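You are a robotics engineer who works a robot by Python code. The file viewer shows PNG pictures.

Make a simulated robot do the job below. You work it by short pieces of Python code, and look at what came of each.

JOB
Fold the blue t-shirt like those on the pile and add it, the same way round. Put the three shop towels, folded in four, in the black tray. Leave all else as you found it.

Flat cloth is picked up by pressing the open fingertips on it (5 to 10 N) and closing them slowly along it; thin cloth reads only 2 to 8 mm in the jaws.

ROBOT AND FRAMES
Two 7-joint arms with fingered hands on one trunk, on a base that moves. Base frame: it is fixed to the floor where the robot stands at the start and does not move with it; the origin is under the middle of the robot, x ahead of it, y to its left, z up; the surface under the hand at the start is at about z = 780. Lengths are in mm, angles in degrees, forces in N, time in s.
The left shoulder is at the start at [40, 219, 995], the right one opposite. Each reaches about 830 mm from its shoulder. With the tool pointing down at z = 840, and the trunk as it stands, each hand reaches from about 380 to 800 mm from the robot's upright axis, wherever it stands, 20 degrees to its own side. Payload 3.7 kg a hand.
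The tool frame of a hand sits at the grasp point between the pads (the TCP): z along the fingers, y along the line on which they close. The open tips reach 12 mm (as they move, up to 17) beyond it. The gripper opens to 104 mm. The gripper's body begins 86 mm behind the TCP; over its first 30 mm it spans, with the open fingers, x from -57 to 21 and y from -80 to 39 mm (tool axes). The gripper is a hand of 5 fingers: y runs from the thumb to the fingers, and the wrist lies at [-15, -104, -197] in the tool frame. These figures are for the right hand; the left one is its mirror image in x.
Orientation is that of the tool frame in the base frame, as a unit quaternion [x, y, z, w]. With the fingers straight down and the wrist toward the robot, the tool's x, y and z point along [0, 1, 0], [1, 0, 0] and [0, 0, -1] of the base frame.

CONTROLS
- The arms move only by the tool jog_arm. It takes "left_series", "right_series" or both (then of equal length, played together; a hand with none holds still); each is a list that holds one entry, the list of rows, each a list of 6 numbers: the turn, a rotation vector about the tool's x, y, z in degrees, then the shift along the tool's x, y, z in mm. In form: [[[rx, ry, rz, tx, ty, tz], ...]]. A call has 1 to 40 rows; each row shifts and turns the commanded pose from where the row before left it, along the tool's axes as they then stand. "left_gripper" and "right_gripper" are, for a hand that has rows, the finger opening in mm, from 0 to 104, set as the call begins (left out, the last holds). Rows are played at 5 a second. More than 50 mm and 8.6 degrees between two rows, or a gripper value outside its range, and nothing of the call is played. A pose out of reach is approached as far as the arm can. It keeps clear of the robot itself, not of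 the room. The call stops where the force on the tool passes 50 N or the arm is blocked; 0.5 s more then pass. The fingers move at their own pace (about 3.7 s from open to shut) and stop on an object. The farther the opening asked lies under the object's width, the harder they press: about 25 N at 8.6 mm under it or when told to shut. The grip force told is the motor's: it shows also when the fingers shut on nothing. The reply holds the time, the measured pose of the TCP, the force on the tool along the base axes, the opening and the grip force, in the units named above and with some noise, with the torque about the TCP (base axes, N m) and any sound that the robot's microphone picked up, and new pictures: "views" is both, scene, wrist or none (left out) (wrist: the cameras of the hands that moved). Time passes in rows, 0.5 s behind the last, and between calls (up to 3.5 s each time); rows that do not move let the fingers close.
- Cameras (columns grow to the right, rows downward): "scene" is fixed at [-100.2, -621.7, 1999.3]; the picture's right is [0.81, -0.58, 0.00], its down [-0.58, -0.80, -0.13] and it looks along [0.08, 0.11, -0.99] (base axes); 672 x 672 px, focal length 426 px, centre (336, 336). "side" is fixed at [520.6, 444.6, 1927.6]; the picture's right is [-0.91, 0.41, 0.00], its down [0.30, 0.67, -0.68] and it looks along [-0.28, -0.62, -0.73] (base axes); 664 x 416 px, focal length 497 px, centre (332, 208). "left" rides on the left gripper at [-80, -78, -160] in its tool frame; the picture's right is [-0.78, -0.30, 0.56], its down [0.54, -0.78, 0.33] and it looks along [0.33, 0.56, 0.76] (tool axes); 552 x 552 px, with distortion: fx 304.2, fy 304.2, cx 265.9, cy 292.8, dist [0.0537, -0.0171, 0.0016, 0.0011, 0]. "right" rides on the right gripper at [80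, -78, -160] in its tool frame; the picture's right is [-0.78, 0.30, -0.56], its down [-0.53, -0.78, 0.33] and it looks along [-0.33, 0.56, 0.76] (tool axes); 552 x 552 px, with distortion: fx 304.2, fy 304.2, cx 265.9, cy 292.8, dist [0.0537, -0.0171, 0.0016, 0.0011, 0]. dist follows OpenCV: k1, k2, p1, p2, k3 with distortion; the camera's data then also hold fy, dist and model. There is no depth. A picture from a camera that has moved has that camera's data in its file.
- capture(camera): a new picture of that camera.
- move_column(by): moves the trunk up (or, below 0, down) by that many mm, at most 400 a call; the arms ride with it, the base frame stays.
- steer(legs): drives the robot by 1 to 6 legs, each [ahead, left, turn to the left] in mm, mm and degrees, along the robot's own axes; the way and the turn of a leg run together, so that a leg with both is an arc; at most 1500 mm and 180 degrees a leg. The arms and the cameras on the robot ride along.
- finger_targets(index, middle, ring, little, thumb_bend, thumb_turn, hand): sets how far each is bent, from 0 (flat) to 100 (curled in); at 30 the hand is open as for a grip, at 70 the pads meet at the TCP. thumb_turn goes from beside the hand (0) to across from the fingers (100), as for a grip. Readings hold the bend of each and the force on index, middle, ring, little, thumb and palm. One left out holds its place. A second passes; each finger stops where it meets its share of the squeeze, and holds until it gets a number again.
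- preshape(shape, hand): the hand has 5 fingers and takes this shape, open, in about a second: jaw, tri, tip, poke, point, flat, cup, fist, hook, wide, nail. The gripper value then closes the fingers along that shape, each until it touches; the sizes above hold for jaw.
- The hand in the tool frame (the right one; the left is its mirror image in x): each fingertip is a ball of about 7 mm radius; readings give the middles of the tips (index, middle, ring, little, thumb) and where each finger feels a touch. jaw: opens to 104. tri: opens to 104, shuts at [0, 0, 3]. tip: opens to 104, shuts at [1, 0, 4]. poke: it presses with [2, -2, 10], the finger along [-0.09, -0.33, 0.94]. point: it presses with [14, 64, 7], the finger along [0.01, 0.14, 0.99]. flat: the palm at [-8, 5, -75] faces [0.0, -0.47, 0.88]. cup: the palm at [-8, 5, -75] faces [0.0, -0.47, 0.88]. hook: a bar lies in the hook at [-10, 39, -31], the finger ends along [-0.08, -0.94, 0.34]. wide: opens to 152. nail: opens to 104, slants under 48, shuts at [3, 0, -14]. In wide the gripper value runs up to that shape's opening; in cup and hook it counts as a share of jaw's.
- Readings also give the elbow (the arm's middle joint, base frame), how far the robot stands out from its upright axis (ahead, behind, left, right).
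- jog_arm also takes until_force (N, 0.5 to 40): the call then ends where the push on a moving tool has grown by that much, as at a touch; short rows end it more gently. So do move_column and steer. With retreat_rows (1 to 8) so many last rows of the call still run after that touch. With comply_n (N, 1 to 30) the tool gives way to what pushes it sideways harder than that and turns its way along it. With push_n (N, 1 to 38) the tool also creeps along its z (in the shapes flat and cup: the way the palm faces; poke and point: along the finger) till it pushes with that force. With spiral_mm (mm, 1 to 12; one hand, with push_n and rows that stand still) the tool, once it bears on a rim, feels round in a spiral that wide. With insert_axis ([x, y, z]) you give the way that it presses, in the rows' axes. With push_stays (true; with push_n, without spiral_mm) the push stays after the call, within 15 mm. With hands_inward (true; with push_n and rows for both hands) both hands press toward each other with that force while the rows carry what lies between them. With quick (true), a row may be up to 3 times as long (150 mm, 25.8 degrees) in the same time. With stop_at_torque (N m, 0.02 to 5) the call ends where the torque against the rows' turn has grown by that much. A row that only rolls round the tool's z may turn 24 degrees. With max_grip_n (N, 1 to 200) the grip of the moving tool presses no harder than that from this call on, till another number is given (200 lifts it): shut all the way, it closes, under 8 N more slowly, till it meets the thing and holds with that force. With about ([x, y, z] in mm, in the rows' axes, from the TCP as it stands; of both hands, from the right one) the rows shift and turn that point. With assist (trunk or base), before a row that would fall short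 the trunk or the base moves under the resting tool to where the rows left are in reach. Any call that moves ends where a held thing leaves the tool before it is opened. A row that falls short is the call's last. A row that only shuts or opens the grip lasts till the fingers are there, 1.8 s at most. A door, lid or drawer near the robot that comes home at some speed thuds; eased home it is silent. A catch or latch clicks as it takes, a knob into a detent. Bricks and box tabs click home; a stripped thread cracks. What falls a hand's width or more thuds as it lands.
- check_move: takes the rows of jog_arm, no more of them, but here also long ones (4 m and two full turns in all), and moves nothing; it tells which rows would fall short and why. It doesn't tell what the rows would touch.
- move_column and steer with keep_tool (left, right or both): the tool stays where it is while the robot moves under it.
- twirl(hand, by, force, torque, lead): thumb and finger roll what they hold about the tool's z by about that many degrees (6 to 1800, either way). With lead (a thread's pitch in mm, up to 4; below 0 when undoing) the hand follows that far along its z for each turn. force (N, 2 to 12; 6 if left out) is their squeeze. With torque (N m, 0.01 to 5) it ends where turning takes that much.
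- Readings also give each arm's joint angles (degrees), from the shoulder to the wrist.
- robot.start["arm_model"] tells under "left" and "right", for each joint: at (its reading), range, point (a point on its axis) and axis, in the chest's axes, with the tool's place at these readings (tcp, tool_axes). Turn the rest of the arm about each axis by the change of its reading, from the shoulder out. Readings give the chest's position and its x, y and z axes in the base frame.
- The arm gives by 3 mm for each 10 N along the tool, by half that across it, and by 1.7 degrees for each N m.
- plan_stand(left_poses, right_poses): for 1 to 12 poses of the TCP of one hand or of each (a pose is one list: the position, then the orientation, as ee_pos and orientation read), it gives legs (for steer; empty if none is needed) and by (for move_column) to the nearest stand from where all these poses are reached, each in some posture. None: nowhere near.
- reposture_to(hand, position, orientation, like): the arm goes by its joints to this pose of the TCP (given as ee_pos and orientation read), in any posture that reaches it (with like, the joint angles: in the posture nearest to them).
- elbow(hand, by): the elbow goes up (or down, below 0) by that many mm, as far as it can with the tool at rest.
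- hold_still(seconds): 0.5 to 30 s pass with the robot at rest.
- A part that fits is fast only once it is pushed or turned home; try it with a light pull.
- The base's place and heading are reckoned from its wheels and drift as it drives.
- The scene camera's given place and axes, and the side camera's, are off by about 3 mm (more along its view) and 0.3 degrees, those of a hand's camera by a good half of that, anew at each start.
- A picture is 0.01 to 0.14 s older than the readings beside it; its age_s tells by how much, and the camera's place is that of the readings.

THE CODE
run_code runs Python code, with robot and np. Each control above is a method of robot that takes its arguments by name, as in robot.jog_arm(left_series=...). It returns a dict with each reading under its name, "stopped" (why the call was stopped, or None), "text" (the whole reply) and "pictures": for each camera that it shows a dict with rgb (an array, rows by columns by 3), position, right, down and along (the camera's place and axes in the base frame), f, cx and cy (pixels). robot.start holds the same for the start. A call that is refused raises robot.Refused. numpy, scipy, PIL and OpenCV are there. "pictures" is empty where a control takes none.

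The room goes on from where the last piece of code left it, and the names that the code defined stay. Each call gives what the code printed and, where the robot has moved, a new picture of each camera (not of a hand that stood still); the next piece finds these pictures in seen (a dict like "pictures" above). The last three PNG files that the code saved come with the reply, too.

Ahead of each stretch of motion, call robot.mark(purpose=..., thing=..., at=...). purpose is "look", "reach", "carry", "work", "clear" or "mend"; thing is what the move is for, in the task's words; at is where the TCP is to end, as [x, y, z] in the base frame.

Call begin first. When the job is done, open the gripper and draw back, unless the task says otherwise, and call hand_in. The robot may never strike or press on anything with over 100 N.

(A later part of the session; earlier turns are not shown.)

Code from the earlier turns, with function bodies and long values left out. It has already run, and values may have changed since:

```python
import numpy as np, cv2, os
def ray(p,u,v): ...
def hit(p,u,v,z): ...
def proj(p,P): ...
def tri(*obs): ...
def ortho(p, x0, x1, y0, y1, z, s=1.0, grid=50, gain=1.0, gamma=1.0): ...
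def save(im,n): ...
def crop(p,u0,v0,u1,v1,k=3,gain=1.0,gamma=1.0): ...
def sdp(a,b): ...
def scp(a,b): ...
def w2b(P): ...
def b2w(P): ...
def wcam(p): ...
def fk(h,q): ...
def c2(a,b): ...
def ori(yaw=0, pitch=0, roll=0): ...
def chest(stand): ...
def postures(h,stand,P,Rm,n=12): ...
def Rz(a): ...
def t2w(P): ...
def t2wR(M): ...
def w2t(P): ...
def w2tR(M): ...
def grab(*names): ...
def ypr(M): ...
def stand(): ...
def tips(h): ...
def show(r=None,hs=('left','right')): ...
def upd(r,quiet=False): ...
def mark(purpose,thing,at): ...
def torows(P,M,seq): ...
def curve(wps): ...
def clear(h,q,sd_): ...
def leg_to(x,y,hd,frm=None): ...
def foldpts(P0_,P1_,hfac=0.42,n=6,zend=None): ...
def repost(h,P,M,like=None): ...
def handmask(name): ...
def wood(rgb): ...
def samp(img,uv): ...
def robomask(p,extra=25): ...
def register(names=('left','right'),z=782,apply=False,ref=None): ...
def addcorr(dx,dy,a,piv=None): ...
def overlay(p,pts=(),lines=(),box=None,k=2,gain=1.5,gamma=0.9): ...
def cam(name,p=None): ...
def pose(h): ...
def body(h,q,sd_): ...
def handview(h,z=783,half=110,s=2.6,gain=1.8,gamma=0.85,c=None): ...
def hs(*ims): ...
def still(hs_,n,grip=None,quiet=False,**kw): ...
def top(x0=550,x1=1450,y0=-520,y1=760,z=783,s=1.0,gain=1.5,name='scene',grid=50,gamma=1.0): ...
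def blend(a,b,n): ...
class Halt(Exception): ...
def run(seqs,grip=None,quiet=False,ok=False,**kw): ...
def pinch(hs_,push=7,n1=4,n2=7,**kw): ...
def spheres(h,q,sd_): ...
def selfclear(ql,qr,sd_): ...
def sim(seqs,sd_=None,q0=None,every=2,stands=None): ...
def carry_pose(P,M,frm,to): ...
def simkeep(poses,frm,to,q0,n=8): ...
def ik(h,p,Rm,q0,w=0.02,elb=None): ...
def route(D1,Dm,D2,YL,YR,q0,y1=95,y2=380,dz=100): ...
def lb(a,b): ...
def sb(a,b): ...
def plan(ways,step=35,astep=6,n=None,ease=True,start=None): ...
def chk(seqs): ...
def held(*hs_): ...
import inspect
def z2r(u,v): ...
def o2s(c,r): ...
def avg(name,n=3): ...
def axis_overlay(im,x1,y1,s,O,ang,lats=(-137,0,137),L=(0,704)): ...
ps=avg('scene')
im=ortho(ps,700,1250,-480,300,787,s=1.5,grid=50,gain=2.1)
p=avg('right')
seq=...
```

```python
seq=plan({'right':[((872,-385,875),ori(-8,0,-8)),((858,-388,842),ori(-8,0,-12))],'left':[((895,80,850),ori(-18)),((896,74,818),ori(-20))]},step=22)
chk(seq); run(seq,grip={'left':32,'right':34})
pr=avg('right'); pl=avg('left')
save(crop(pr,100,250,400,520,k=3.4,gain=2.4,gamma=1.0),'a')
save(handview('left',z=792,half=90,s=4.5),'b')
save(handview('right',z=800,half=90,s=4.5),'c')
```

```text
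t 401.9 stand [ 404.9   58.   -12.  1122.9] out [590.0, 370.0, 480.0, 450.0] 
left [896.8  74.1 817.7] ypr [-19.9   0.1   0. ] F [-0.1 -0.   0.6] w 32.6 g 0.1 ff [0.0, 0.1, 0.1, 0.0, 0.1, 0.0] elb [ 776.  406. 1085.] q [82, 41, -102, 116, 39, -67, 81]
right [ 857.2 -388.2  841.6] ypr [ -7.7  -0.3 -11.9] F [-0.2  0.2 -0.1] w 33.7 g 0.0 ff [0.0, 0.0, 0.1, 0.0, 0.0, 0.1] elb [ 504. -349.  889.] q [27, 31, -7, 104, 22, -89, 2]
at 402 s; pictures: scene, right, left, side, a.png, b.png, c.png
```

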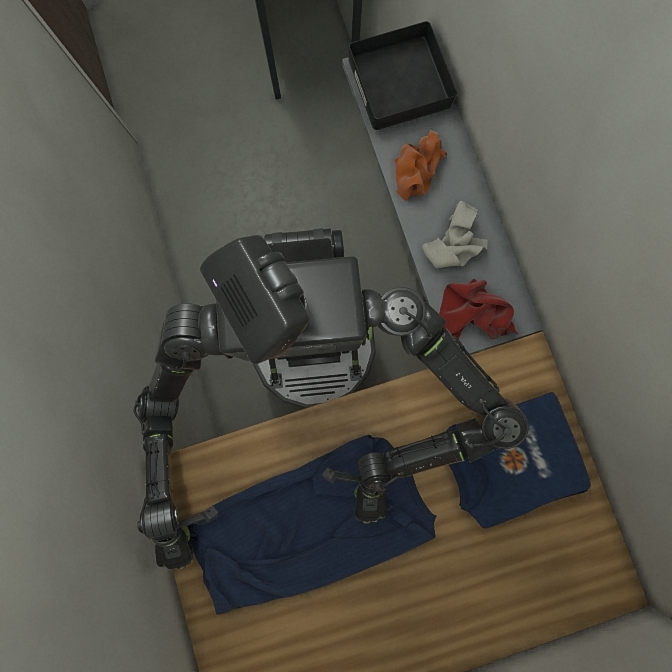

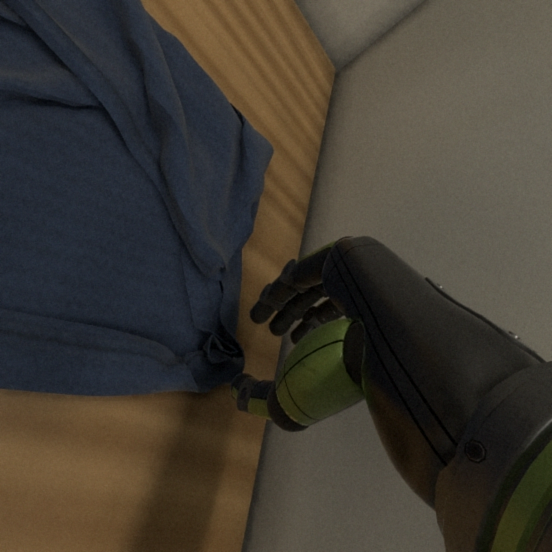

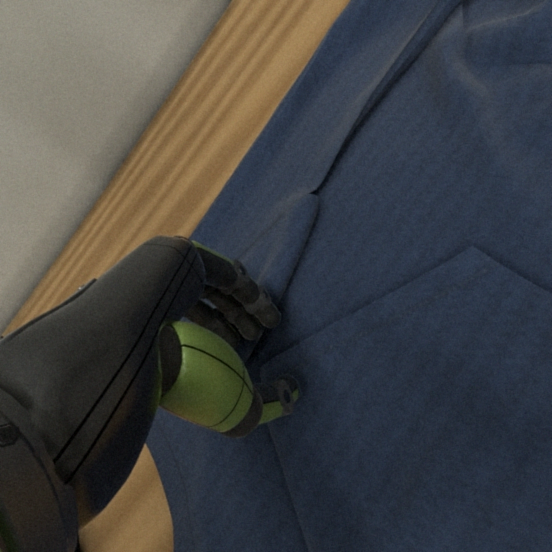

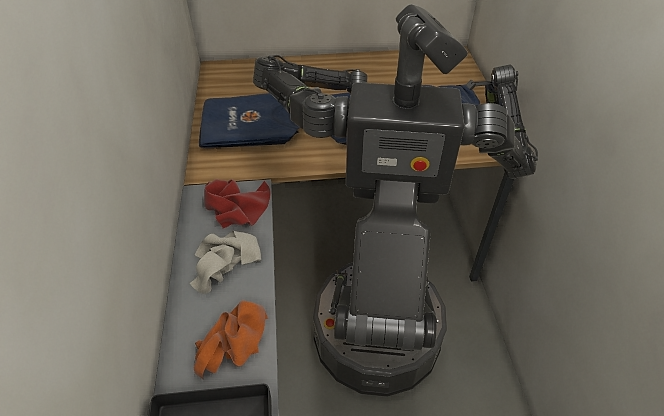

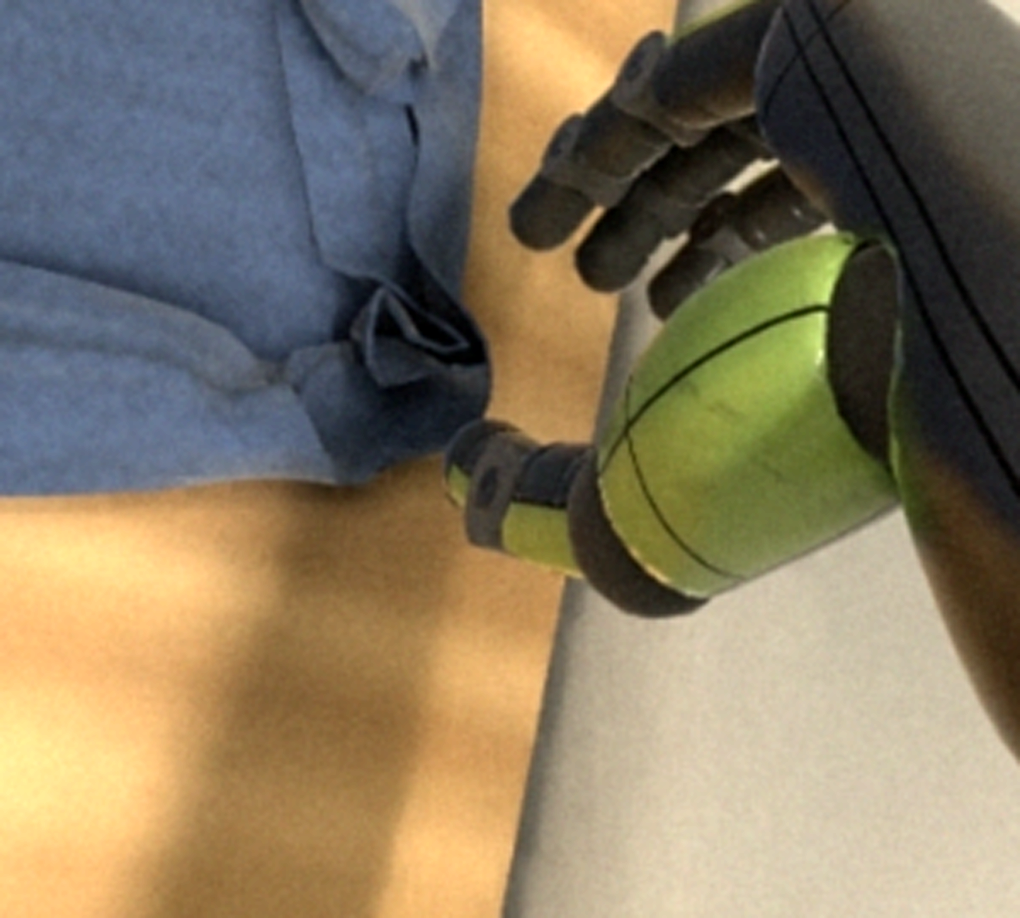

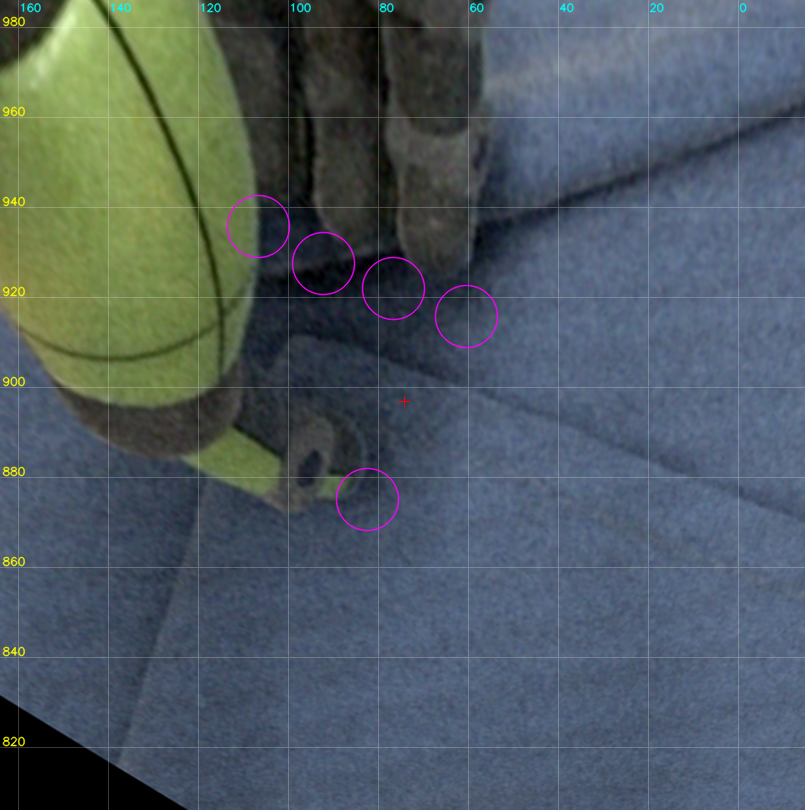

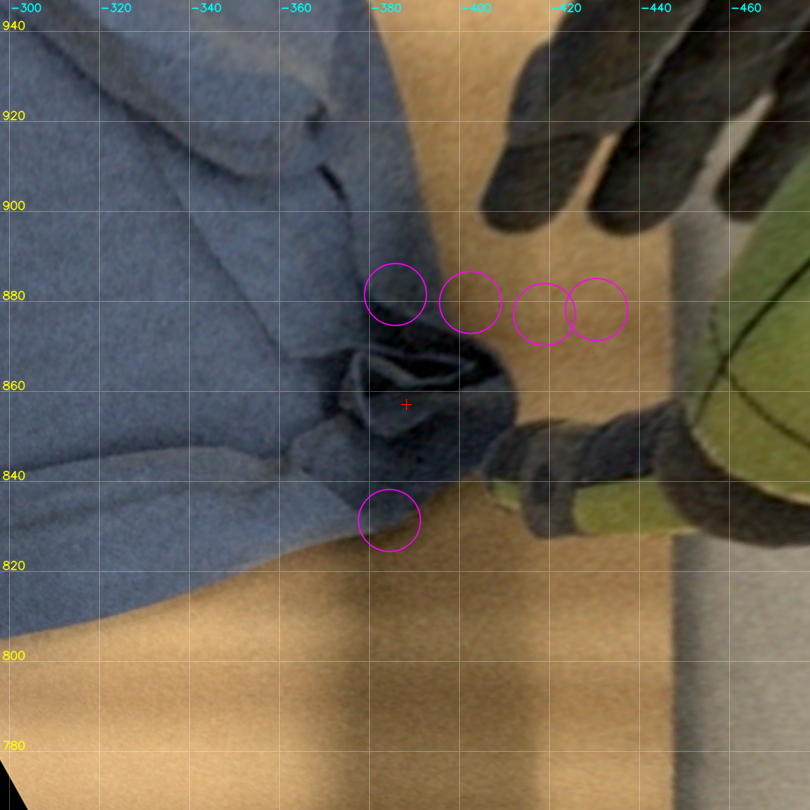

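```python
run(plan({'left':[((886,62,801),ori(-20))]},n=3))
pl=avg('left')
save(crop(pl,150,220,450,500,k=3,gain=2.4,gamma=1.0),'a')
```

```text
t 403.4 stand [ 404.9   58.   -12.  1122.9] out [590.0, 370.0, 470.0, 450.0] 
left [885.8  62.5 801.1] ypr [-19.8   0.1   0. ] F [-0.  -0.2  0.2] w 32.6 g 0.0 ff [0.1, 0.0, 0.0, 0.1, 0.1, 0.1] elb [ 780.  394. 1073.] q [80, 39, -102, 115, 36, -68, 84]
right [ 857.2 -388.5  841.6] ypr [ -7.7  -0.3 -11.9] F [-0.6  0.2 -0.1] w 33.7 g 0.0 ff [0.0, 0.1, 0.0, 0.0, 0.1, 0.1] elb [ 505. -349.  889.] q [27, 31, -7, 104, 22, -89, 2]
at 403 s; pictures: scene, left, side, a.png
```

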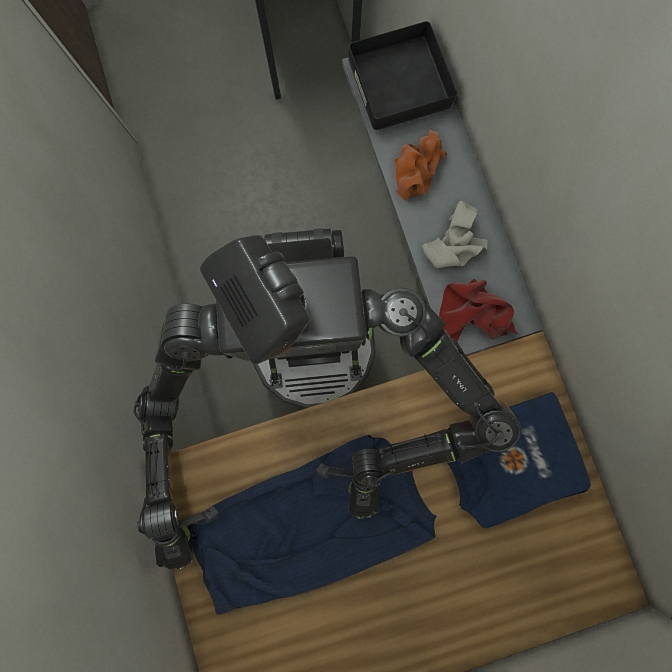

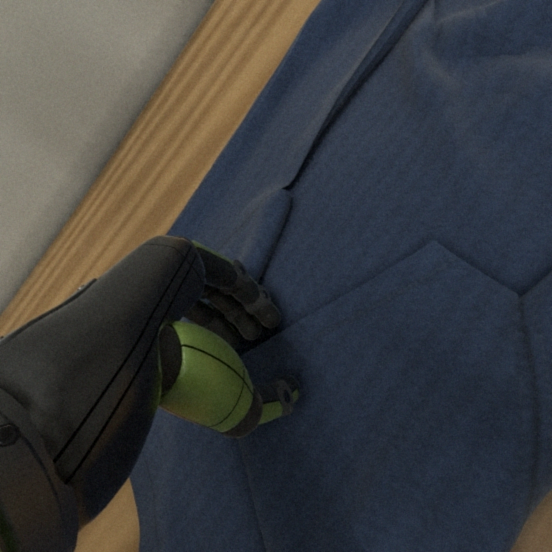

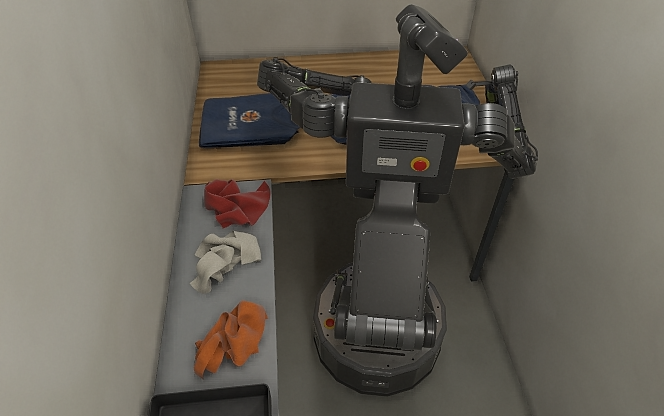

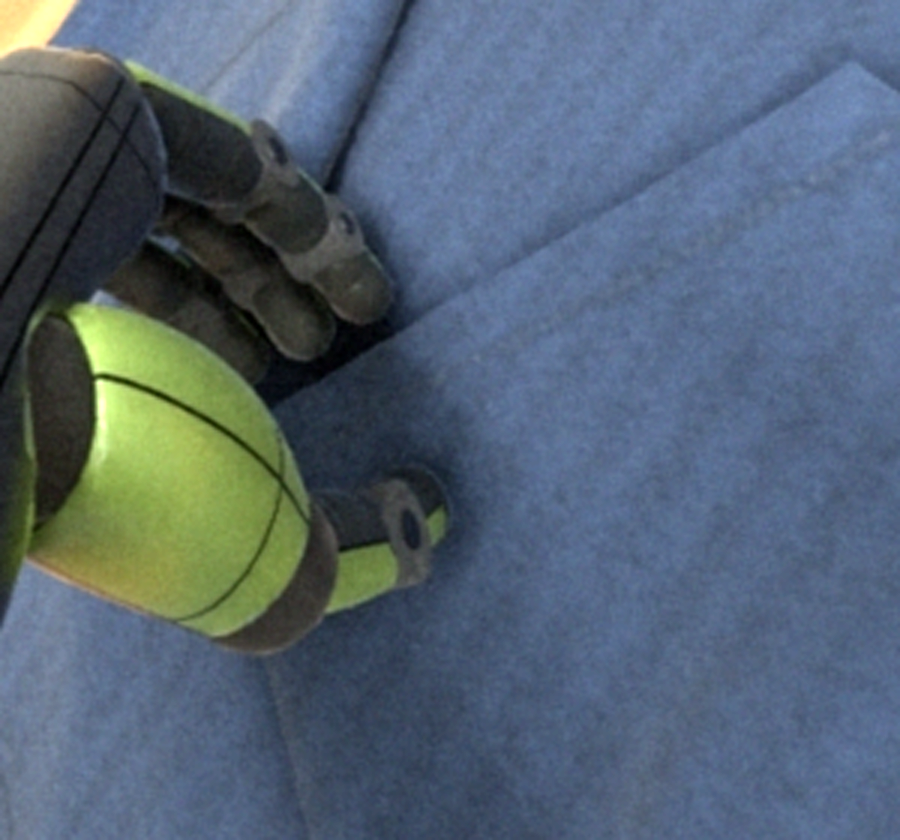

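```python
r=robot.jog_arm(left_series=[[[0,0,0,0,0,0.8]]*7],until_force=0.7)
upd(r); print(r['stopped'])
pl=avg('left')
save(crop(pl,150,220,450,500,k=3,gain=2.4,gamma=1.0),'a')
```

```text
> stopped in row 7 (left hand): the force on the tool changed by as much as was asked; the commanded pose now lies on the row's line, as far along as the tool got
t 405.9 stand [ 404.9   58.   -12.  1122.9] out [590.0, 370.0, 470.0, 450.0] STOPPED: stopped in row 7 (left hand): the force on the tool changed by as much as was asked; the commanded pose now lies on the row's line, as far along as the tool got
left [885.8  62.6 796.1] ypr [-19.8   0.1   0. ] F [-0.1 -0.1  0.6] w 32.6 g 0.1 ff [0.0, 0.0, 0.1, 0.0, 0.0, 0.1] elb [ 779.  394. 1069.] q [79, 38, -103, 115, 35, -68, 84]
right [ 857.2 -388.5  841.6] ypr [ -7.7  -0.3 -11.9] F [-0.4  0.1 -0.2] w 33.7 g 0.0 ff [0.0, 0.0, 0.1, 0.1, 0.1, 0.1] elb [ 505. -349.  889.] q [27, 31, -7, 104, 22, -89, 2]
stopped in row 7 (left hand): the force on the tool changed by as much as was asked; the commanded pose now lies on the row's line, as far along as the tool got
at 406 s; pictures: scene, left, side, a.png
```

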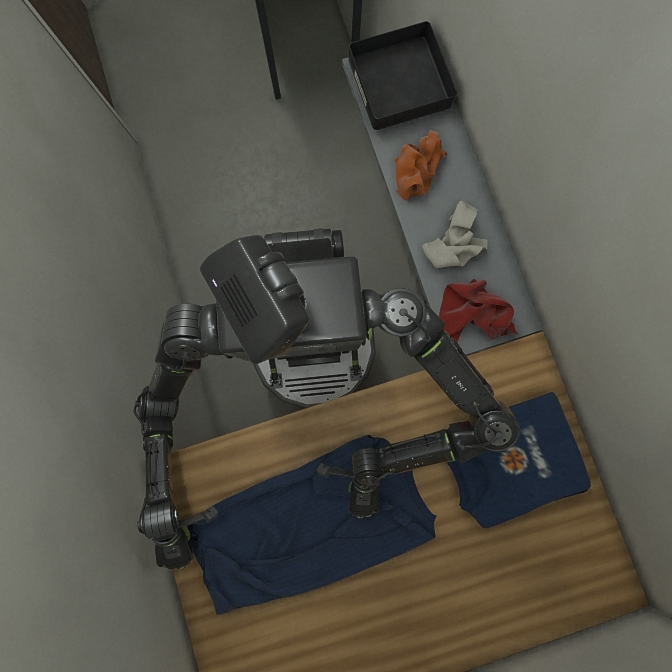

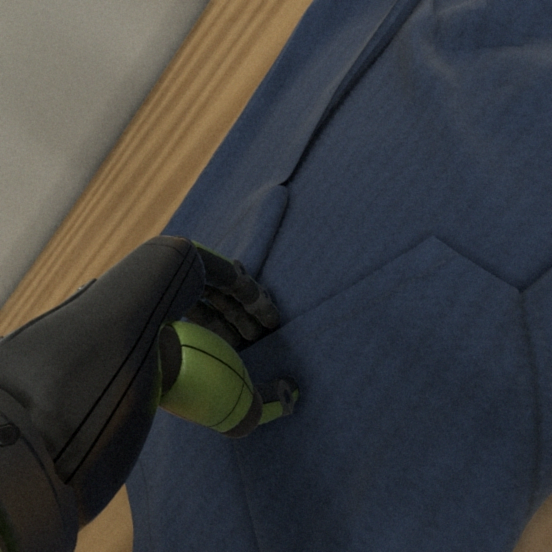

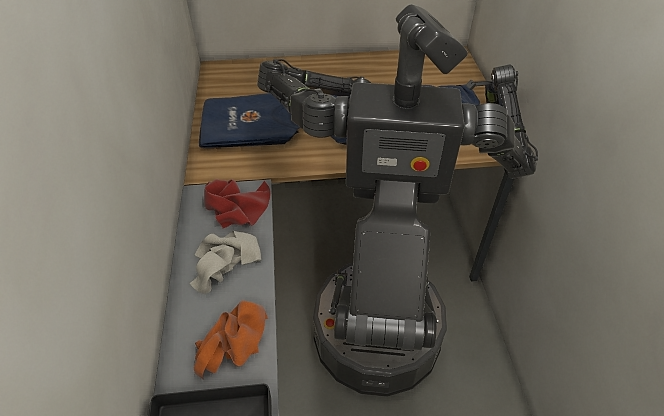

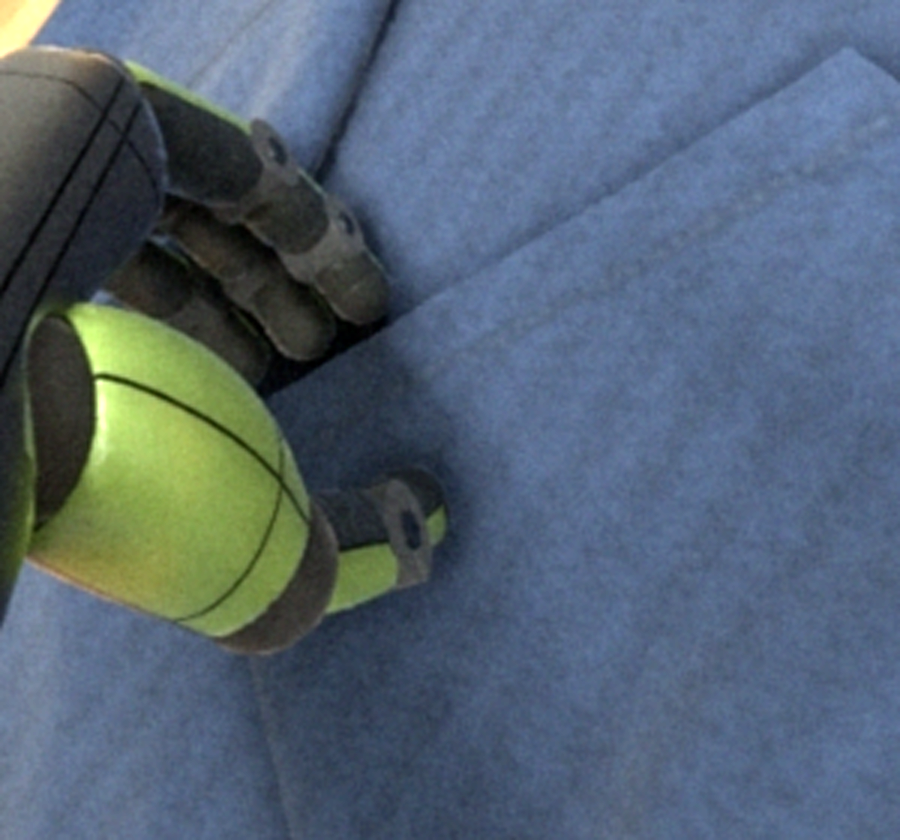

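```python
run(plan({'left':[((886,62.5,798),ori(-20))]},n=1),quiet=True)
still(['left'],7,grip={'left':0})
print(held('left'))
mark('work','blue t-shirt',(985,55,825))
run(plan({'left':[((876,62,845),ori(-20))]},step=14))
print(held('left'))
pl=avg('left')
save(crop(pl,150,152,552,552,k=2.5,gain=2.4,gamma=1.0),'a')
save(top(650,1250,-500,330,z=787,s=1.3,gain=1.9),'b')
```

```text
t 409.6 stand [ 404.9   58.   -12.  1122.9] out [590.0, 370.0, 470.0, 450.0] 
left [885.6  62.4 798.8] ypr [-20.3  -0.    0. ] F [-0.1 -0.7  1.4] w 0.0 g 25.6 ff [0.1, 0.1, 0.0, 0.0, 0.0, 0.0] elb [ 779.  395. 1071.] q [79, 39, -102, 115, 36, -68, 83]
right [ 857.1 -388.6  841.7] ypr [ -7.7  -0.3 -11.9] F [-0.5  0.2 -0.3] w 33.7 g 0.0 ff [0.1, 0.1, 0.0, 0.0, 0.1, 0.0] elb [ 505. -349.  889.] q [27, 31, -7, 104, 22, -89, 2]
True
t 411.0 stand [ 404.9   58.   -12.  1122.9] out [590.0, 370.0, 470.0, 450.0] 
left [876.2  62.3 843.9] ypr [-19.9  -0.    0. ] F [-0.2 -0.2 -0.2] w 0.0 g 24.4 ff [0.1, 0.0, 0.1, 0.0, 0.1, 0.0] elb [ 780.  400. 1091.] q [84, 40, -99, 120, 42, -73, 82]
right [ 857.2 -388.5  841.6] ypr [ -7.7  -0.3 -11.9] F [-0.7  0.1 -0.3] w 33.7 g 0.0 ff [0.0, 0.0, 0.1, 0.0, 0.0, 0.1] elb [ 505. -349.  889.] q [27, 31, -7, 104, 22, -89, 2]
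True
at 411 s; pictures: scene, left, side, a.png, b.png
```

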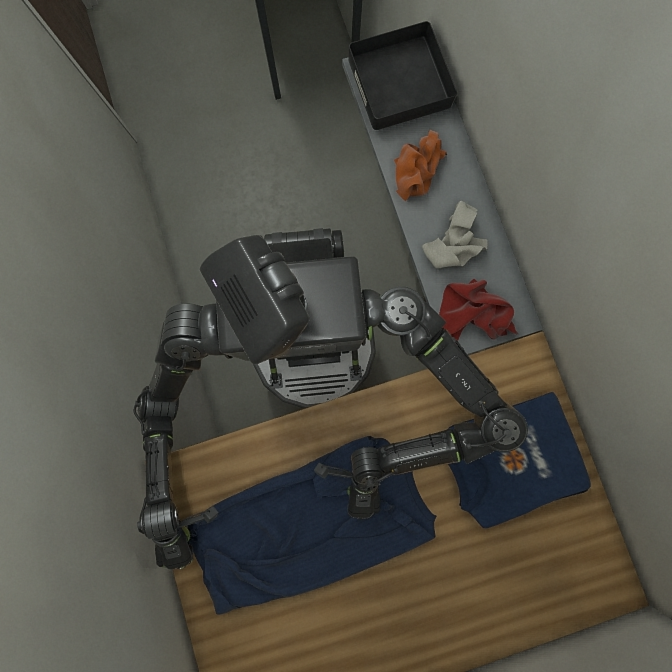

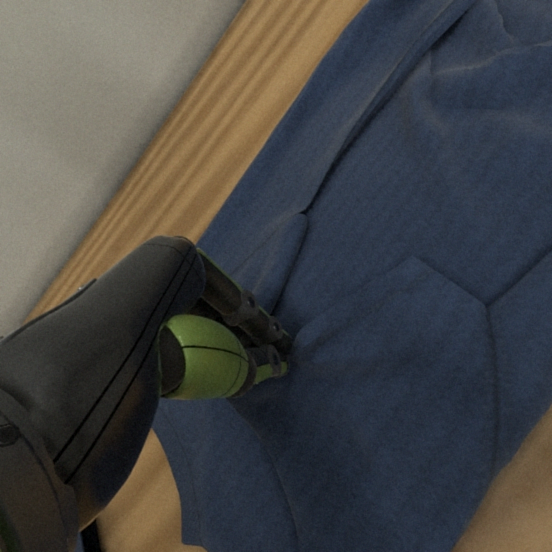

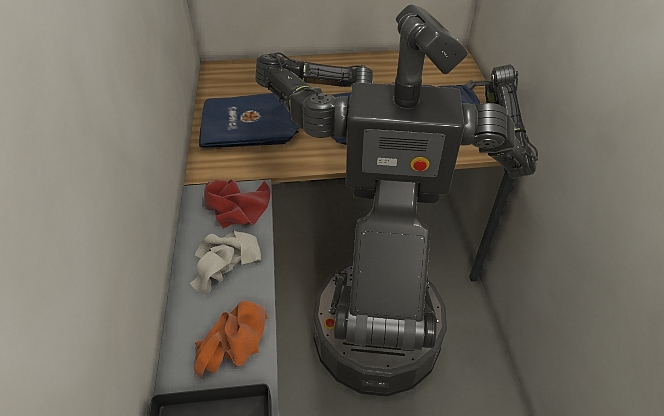

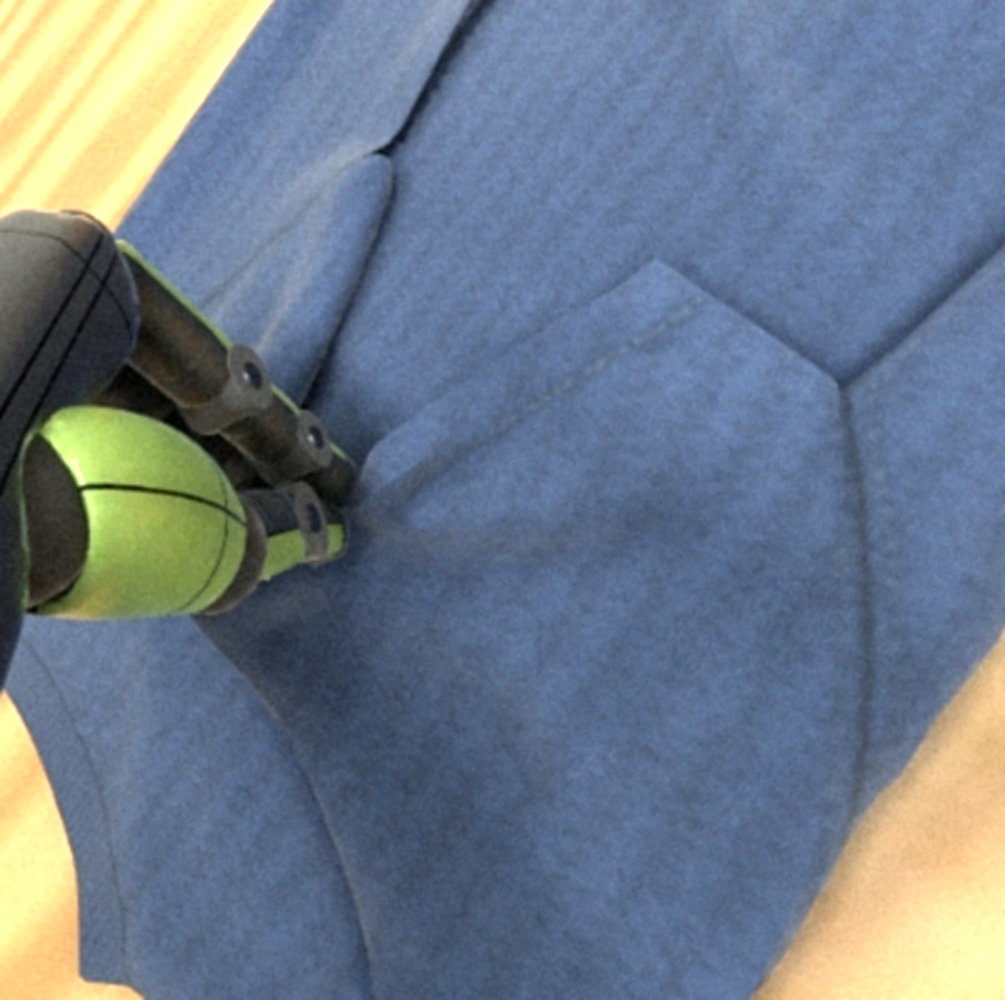

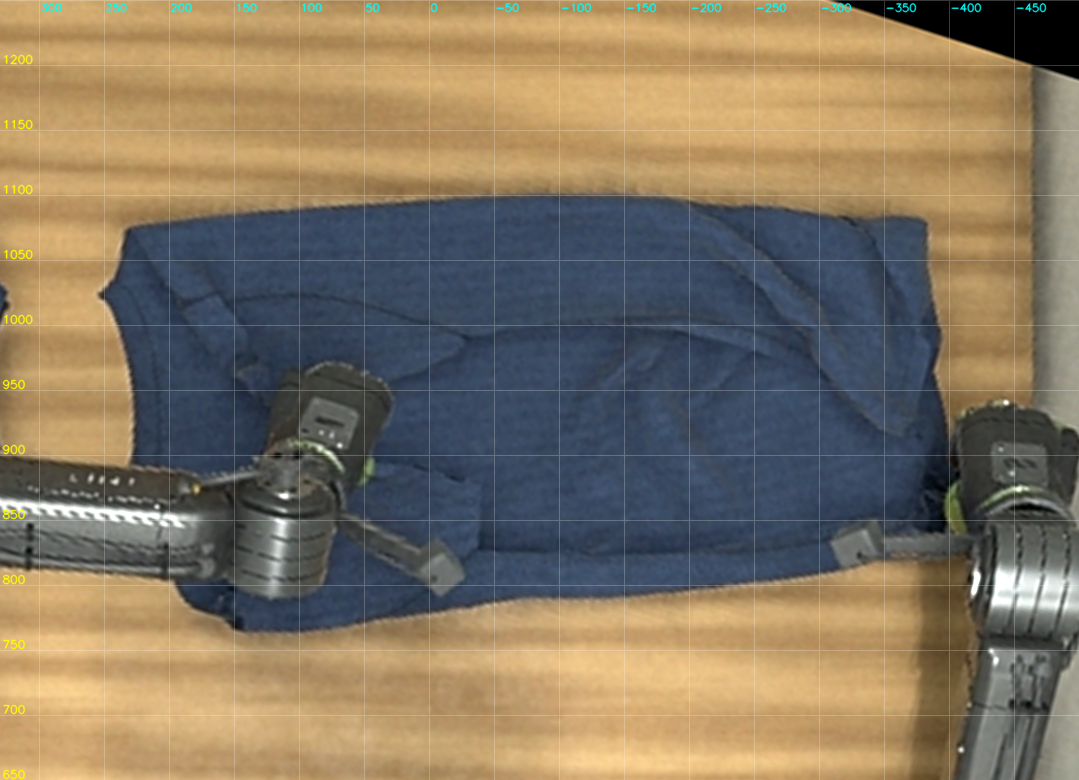

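```python
seq=plan({'left':[((905,60,878),ori(-16)),((950,56,868),ori(-14)),((978,54,838),ori(-12))]},step=14)
sim(seq); chk(seq); run(seq)
print(held('left'))
pl=avg('left')
save(crop(pl,150,152,552,552,k=2.5,gain=2.0,gamma=1.0),'a')
save(top(650,1250,-500,330,z=787,s=1.3,gain=1.9),'b')
```

```text
sim left 12 rows (112, 'palm-table', 11) ikerr 0.0 q [83, 33, -97, 96, 47, -66, 75] elb [ 791.  362. 1089.]
   self (191, 'Relb-chest', 0)
t 413.9 stand [ 404.9   58.   -12.  1122.3] out [610.0, 370.0, 440.0, 450.0] 
left [978.4  54.1 837. ] ypr [-11.9  -0.3   0.2] F [ 0.  -0.1  0.3] w 0.0 g 25.0 ff [0.0, 0.1, 0.1, 0.0, 0.0, 0.0] elb [ 794.  363. 1090.] q [84, 33, -97, 97, 47, -67, 75]
right [ 857.2 -388.5  841.6] ypr [ -7.7  -0.3 -11.9] F [-0.3  0.   0.2] w 33.7 g 0.0 ff [0.1, 0.0, 0.0, 0.0, 0.0, 0.0] elb [ 505. -349.  889.] q [27, 31, -7, 104, 22, -89, 2]
True
at 414 s; pictures: scene, left, side, a.png, b.png
```

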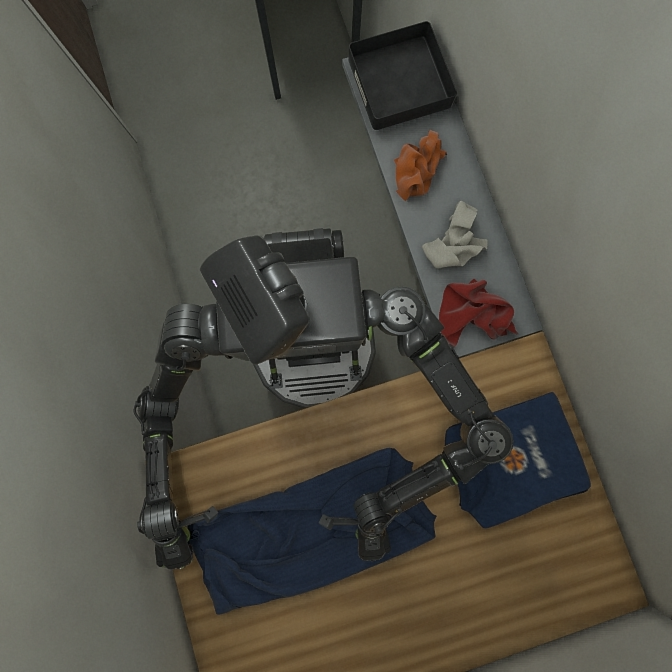

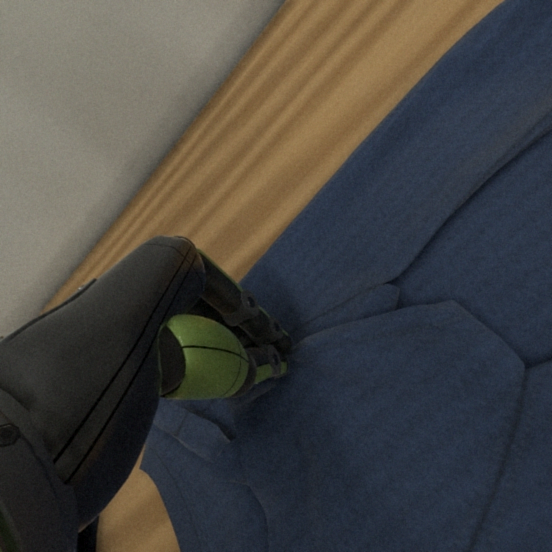

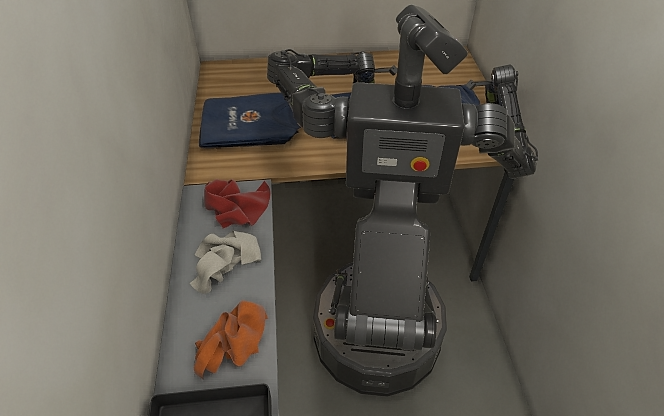

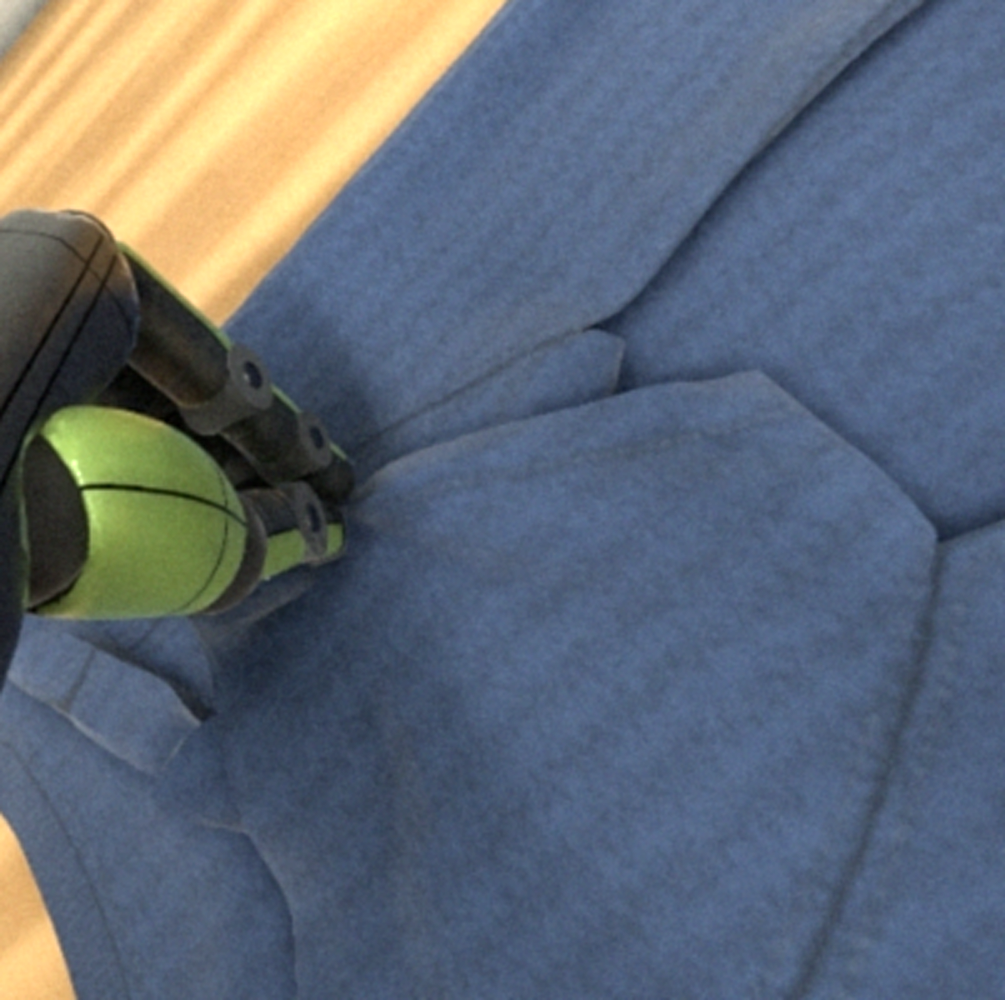

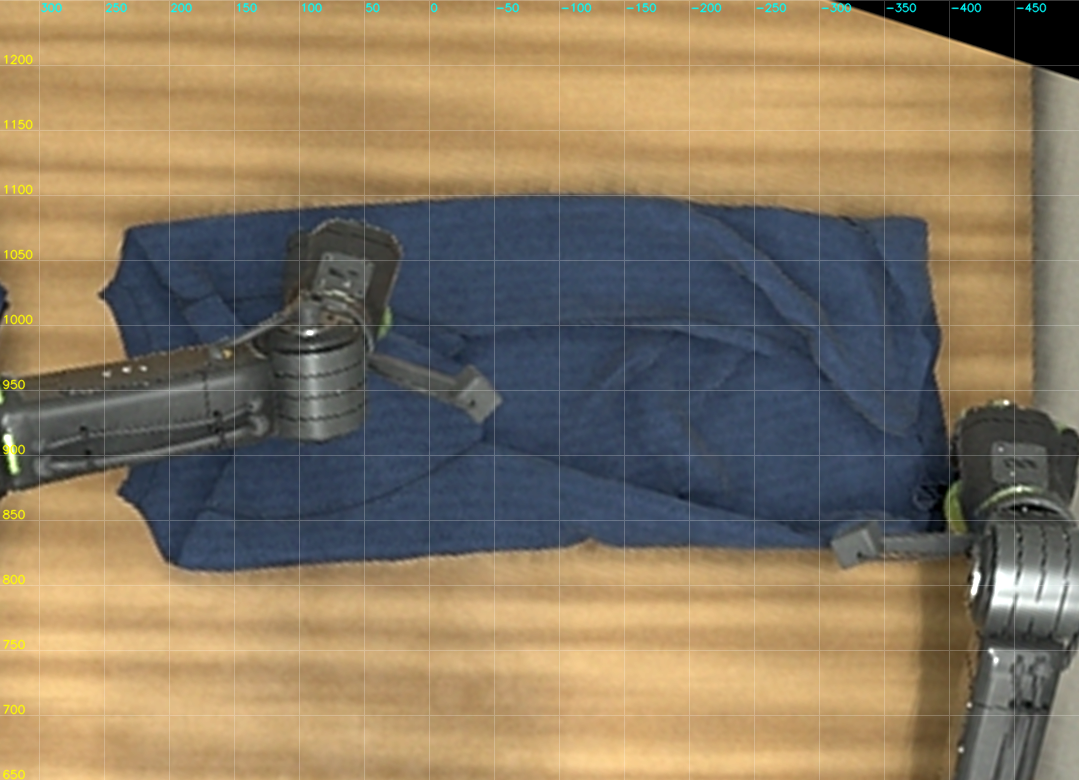

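```python
run(plan({'left':[((982,54,822),ori(-12))]},n=2),quiet=True)
mark('clear','blue t-shirt',(990,70,880))
still(['left'],4,grip={'left':28},quiet=True)
seq=plan({'left':[((984,54,850),ori(-14)),((1005,110,885),ori(-28))],'right':[((857,-380,875),ori(-8,0,-8)),((865,-290,900),ori(-18))]},step=30)
sim(seq); chk(seq); run(seq)
pl=avg('left')
save(crop(pl,150,152,552,552,k=2.5,gain=2.0,gamma=1.0),'a')
save(top(650,1250,-500,330,z=787,s=1.3,gain=1.9),'b')
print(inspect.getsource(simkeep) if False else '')
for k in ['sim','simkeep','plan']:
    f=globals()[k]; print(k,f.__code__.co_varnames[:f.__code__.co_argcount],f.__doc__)
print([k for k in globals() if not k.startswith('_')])
```

```text
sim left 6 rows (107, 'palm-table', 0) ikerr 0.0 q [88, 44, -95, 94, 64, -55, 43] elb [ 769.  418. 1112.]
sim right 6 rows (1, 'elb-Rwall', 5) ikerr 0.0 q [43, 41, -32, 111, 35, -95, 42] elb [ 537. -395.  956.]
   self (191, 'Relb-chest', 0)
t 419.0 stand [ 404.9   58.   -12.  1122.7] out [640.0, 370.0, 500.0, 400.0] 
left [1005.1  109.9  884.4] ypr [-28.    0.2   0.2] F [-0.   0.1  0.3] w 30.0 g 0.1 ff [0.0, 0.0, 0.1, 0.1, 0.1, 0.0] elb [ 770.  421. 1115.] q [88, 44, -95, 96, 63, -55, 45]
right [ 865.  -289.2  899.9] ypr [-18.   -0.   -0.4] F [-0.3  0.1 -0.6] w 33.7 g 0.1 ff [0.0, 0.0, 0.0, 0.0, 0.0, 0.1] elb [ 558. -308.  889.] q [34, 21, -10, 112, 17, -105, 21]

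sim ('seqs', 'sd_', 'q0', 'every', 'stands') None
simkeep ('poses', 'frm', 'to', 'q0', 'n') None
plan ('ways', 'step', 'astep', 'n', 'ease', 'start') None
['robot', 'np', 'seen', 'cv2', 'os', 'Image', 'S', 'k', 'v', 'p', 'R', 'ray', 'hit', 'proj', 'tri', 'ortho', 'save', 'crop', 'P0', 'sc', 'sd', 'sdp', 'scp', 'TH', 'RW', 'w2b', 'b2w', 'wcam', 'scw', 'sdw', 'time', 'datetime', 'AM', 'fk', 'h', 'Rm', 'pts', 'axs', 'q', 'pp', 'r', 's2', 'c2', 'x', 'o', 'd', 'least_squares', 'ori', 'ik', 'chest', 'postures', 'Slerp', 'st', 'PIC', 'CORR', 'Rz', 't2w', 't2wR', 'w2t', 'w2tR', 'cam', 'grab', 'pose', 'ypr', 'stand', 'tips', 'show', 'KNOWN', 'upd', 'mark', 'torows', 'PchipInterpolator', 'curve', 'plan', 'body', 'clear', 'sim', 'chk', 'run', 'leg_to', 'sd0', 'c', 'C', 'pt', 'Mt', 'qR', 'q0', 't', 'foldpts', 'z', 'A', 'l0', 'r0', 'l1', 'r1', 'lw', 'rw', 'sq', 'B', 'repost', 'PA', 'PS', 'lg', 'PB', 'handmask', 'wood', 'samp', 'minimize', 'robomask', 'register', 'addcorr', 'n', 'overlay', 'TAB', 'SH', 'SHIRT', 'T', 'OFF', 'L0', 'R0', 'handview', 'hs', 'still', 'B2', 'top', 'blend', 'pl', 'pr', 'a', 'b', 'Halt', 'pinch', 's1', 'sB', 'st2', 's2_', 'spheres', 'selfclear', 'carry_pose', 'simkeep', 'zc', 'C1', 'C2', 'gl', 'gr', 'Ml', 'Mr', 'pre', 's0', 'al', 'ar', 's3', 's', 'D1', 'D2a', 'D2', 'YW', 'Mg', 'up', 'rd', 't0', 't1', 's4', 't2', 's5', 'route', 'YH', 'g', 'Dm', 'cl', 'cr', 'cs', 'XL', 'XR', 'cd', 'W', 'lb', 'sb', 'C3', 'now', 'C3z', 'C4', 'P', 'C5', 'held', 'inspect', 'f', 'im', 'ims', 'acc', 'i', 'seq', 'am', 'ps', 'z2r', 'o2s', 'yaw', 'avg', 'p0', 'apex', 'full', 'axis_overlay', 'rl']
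at 419 s; pictures: scene, right, left, side, a.png, b.png
```

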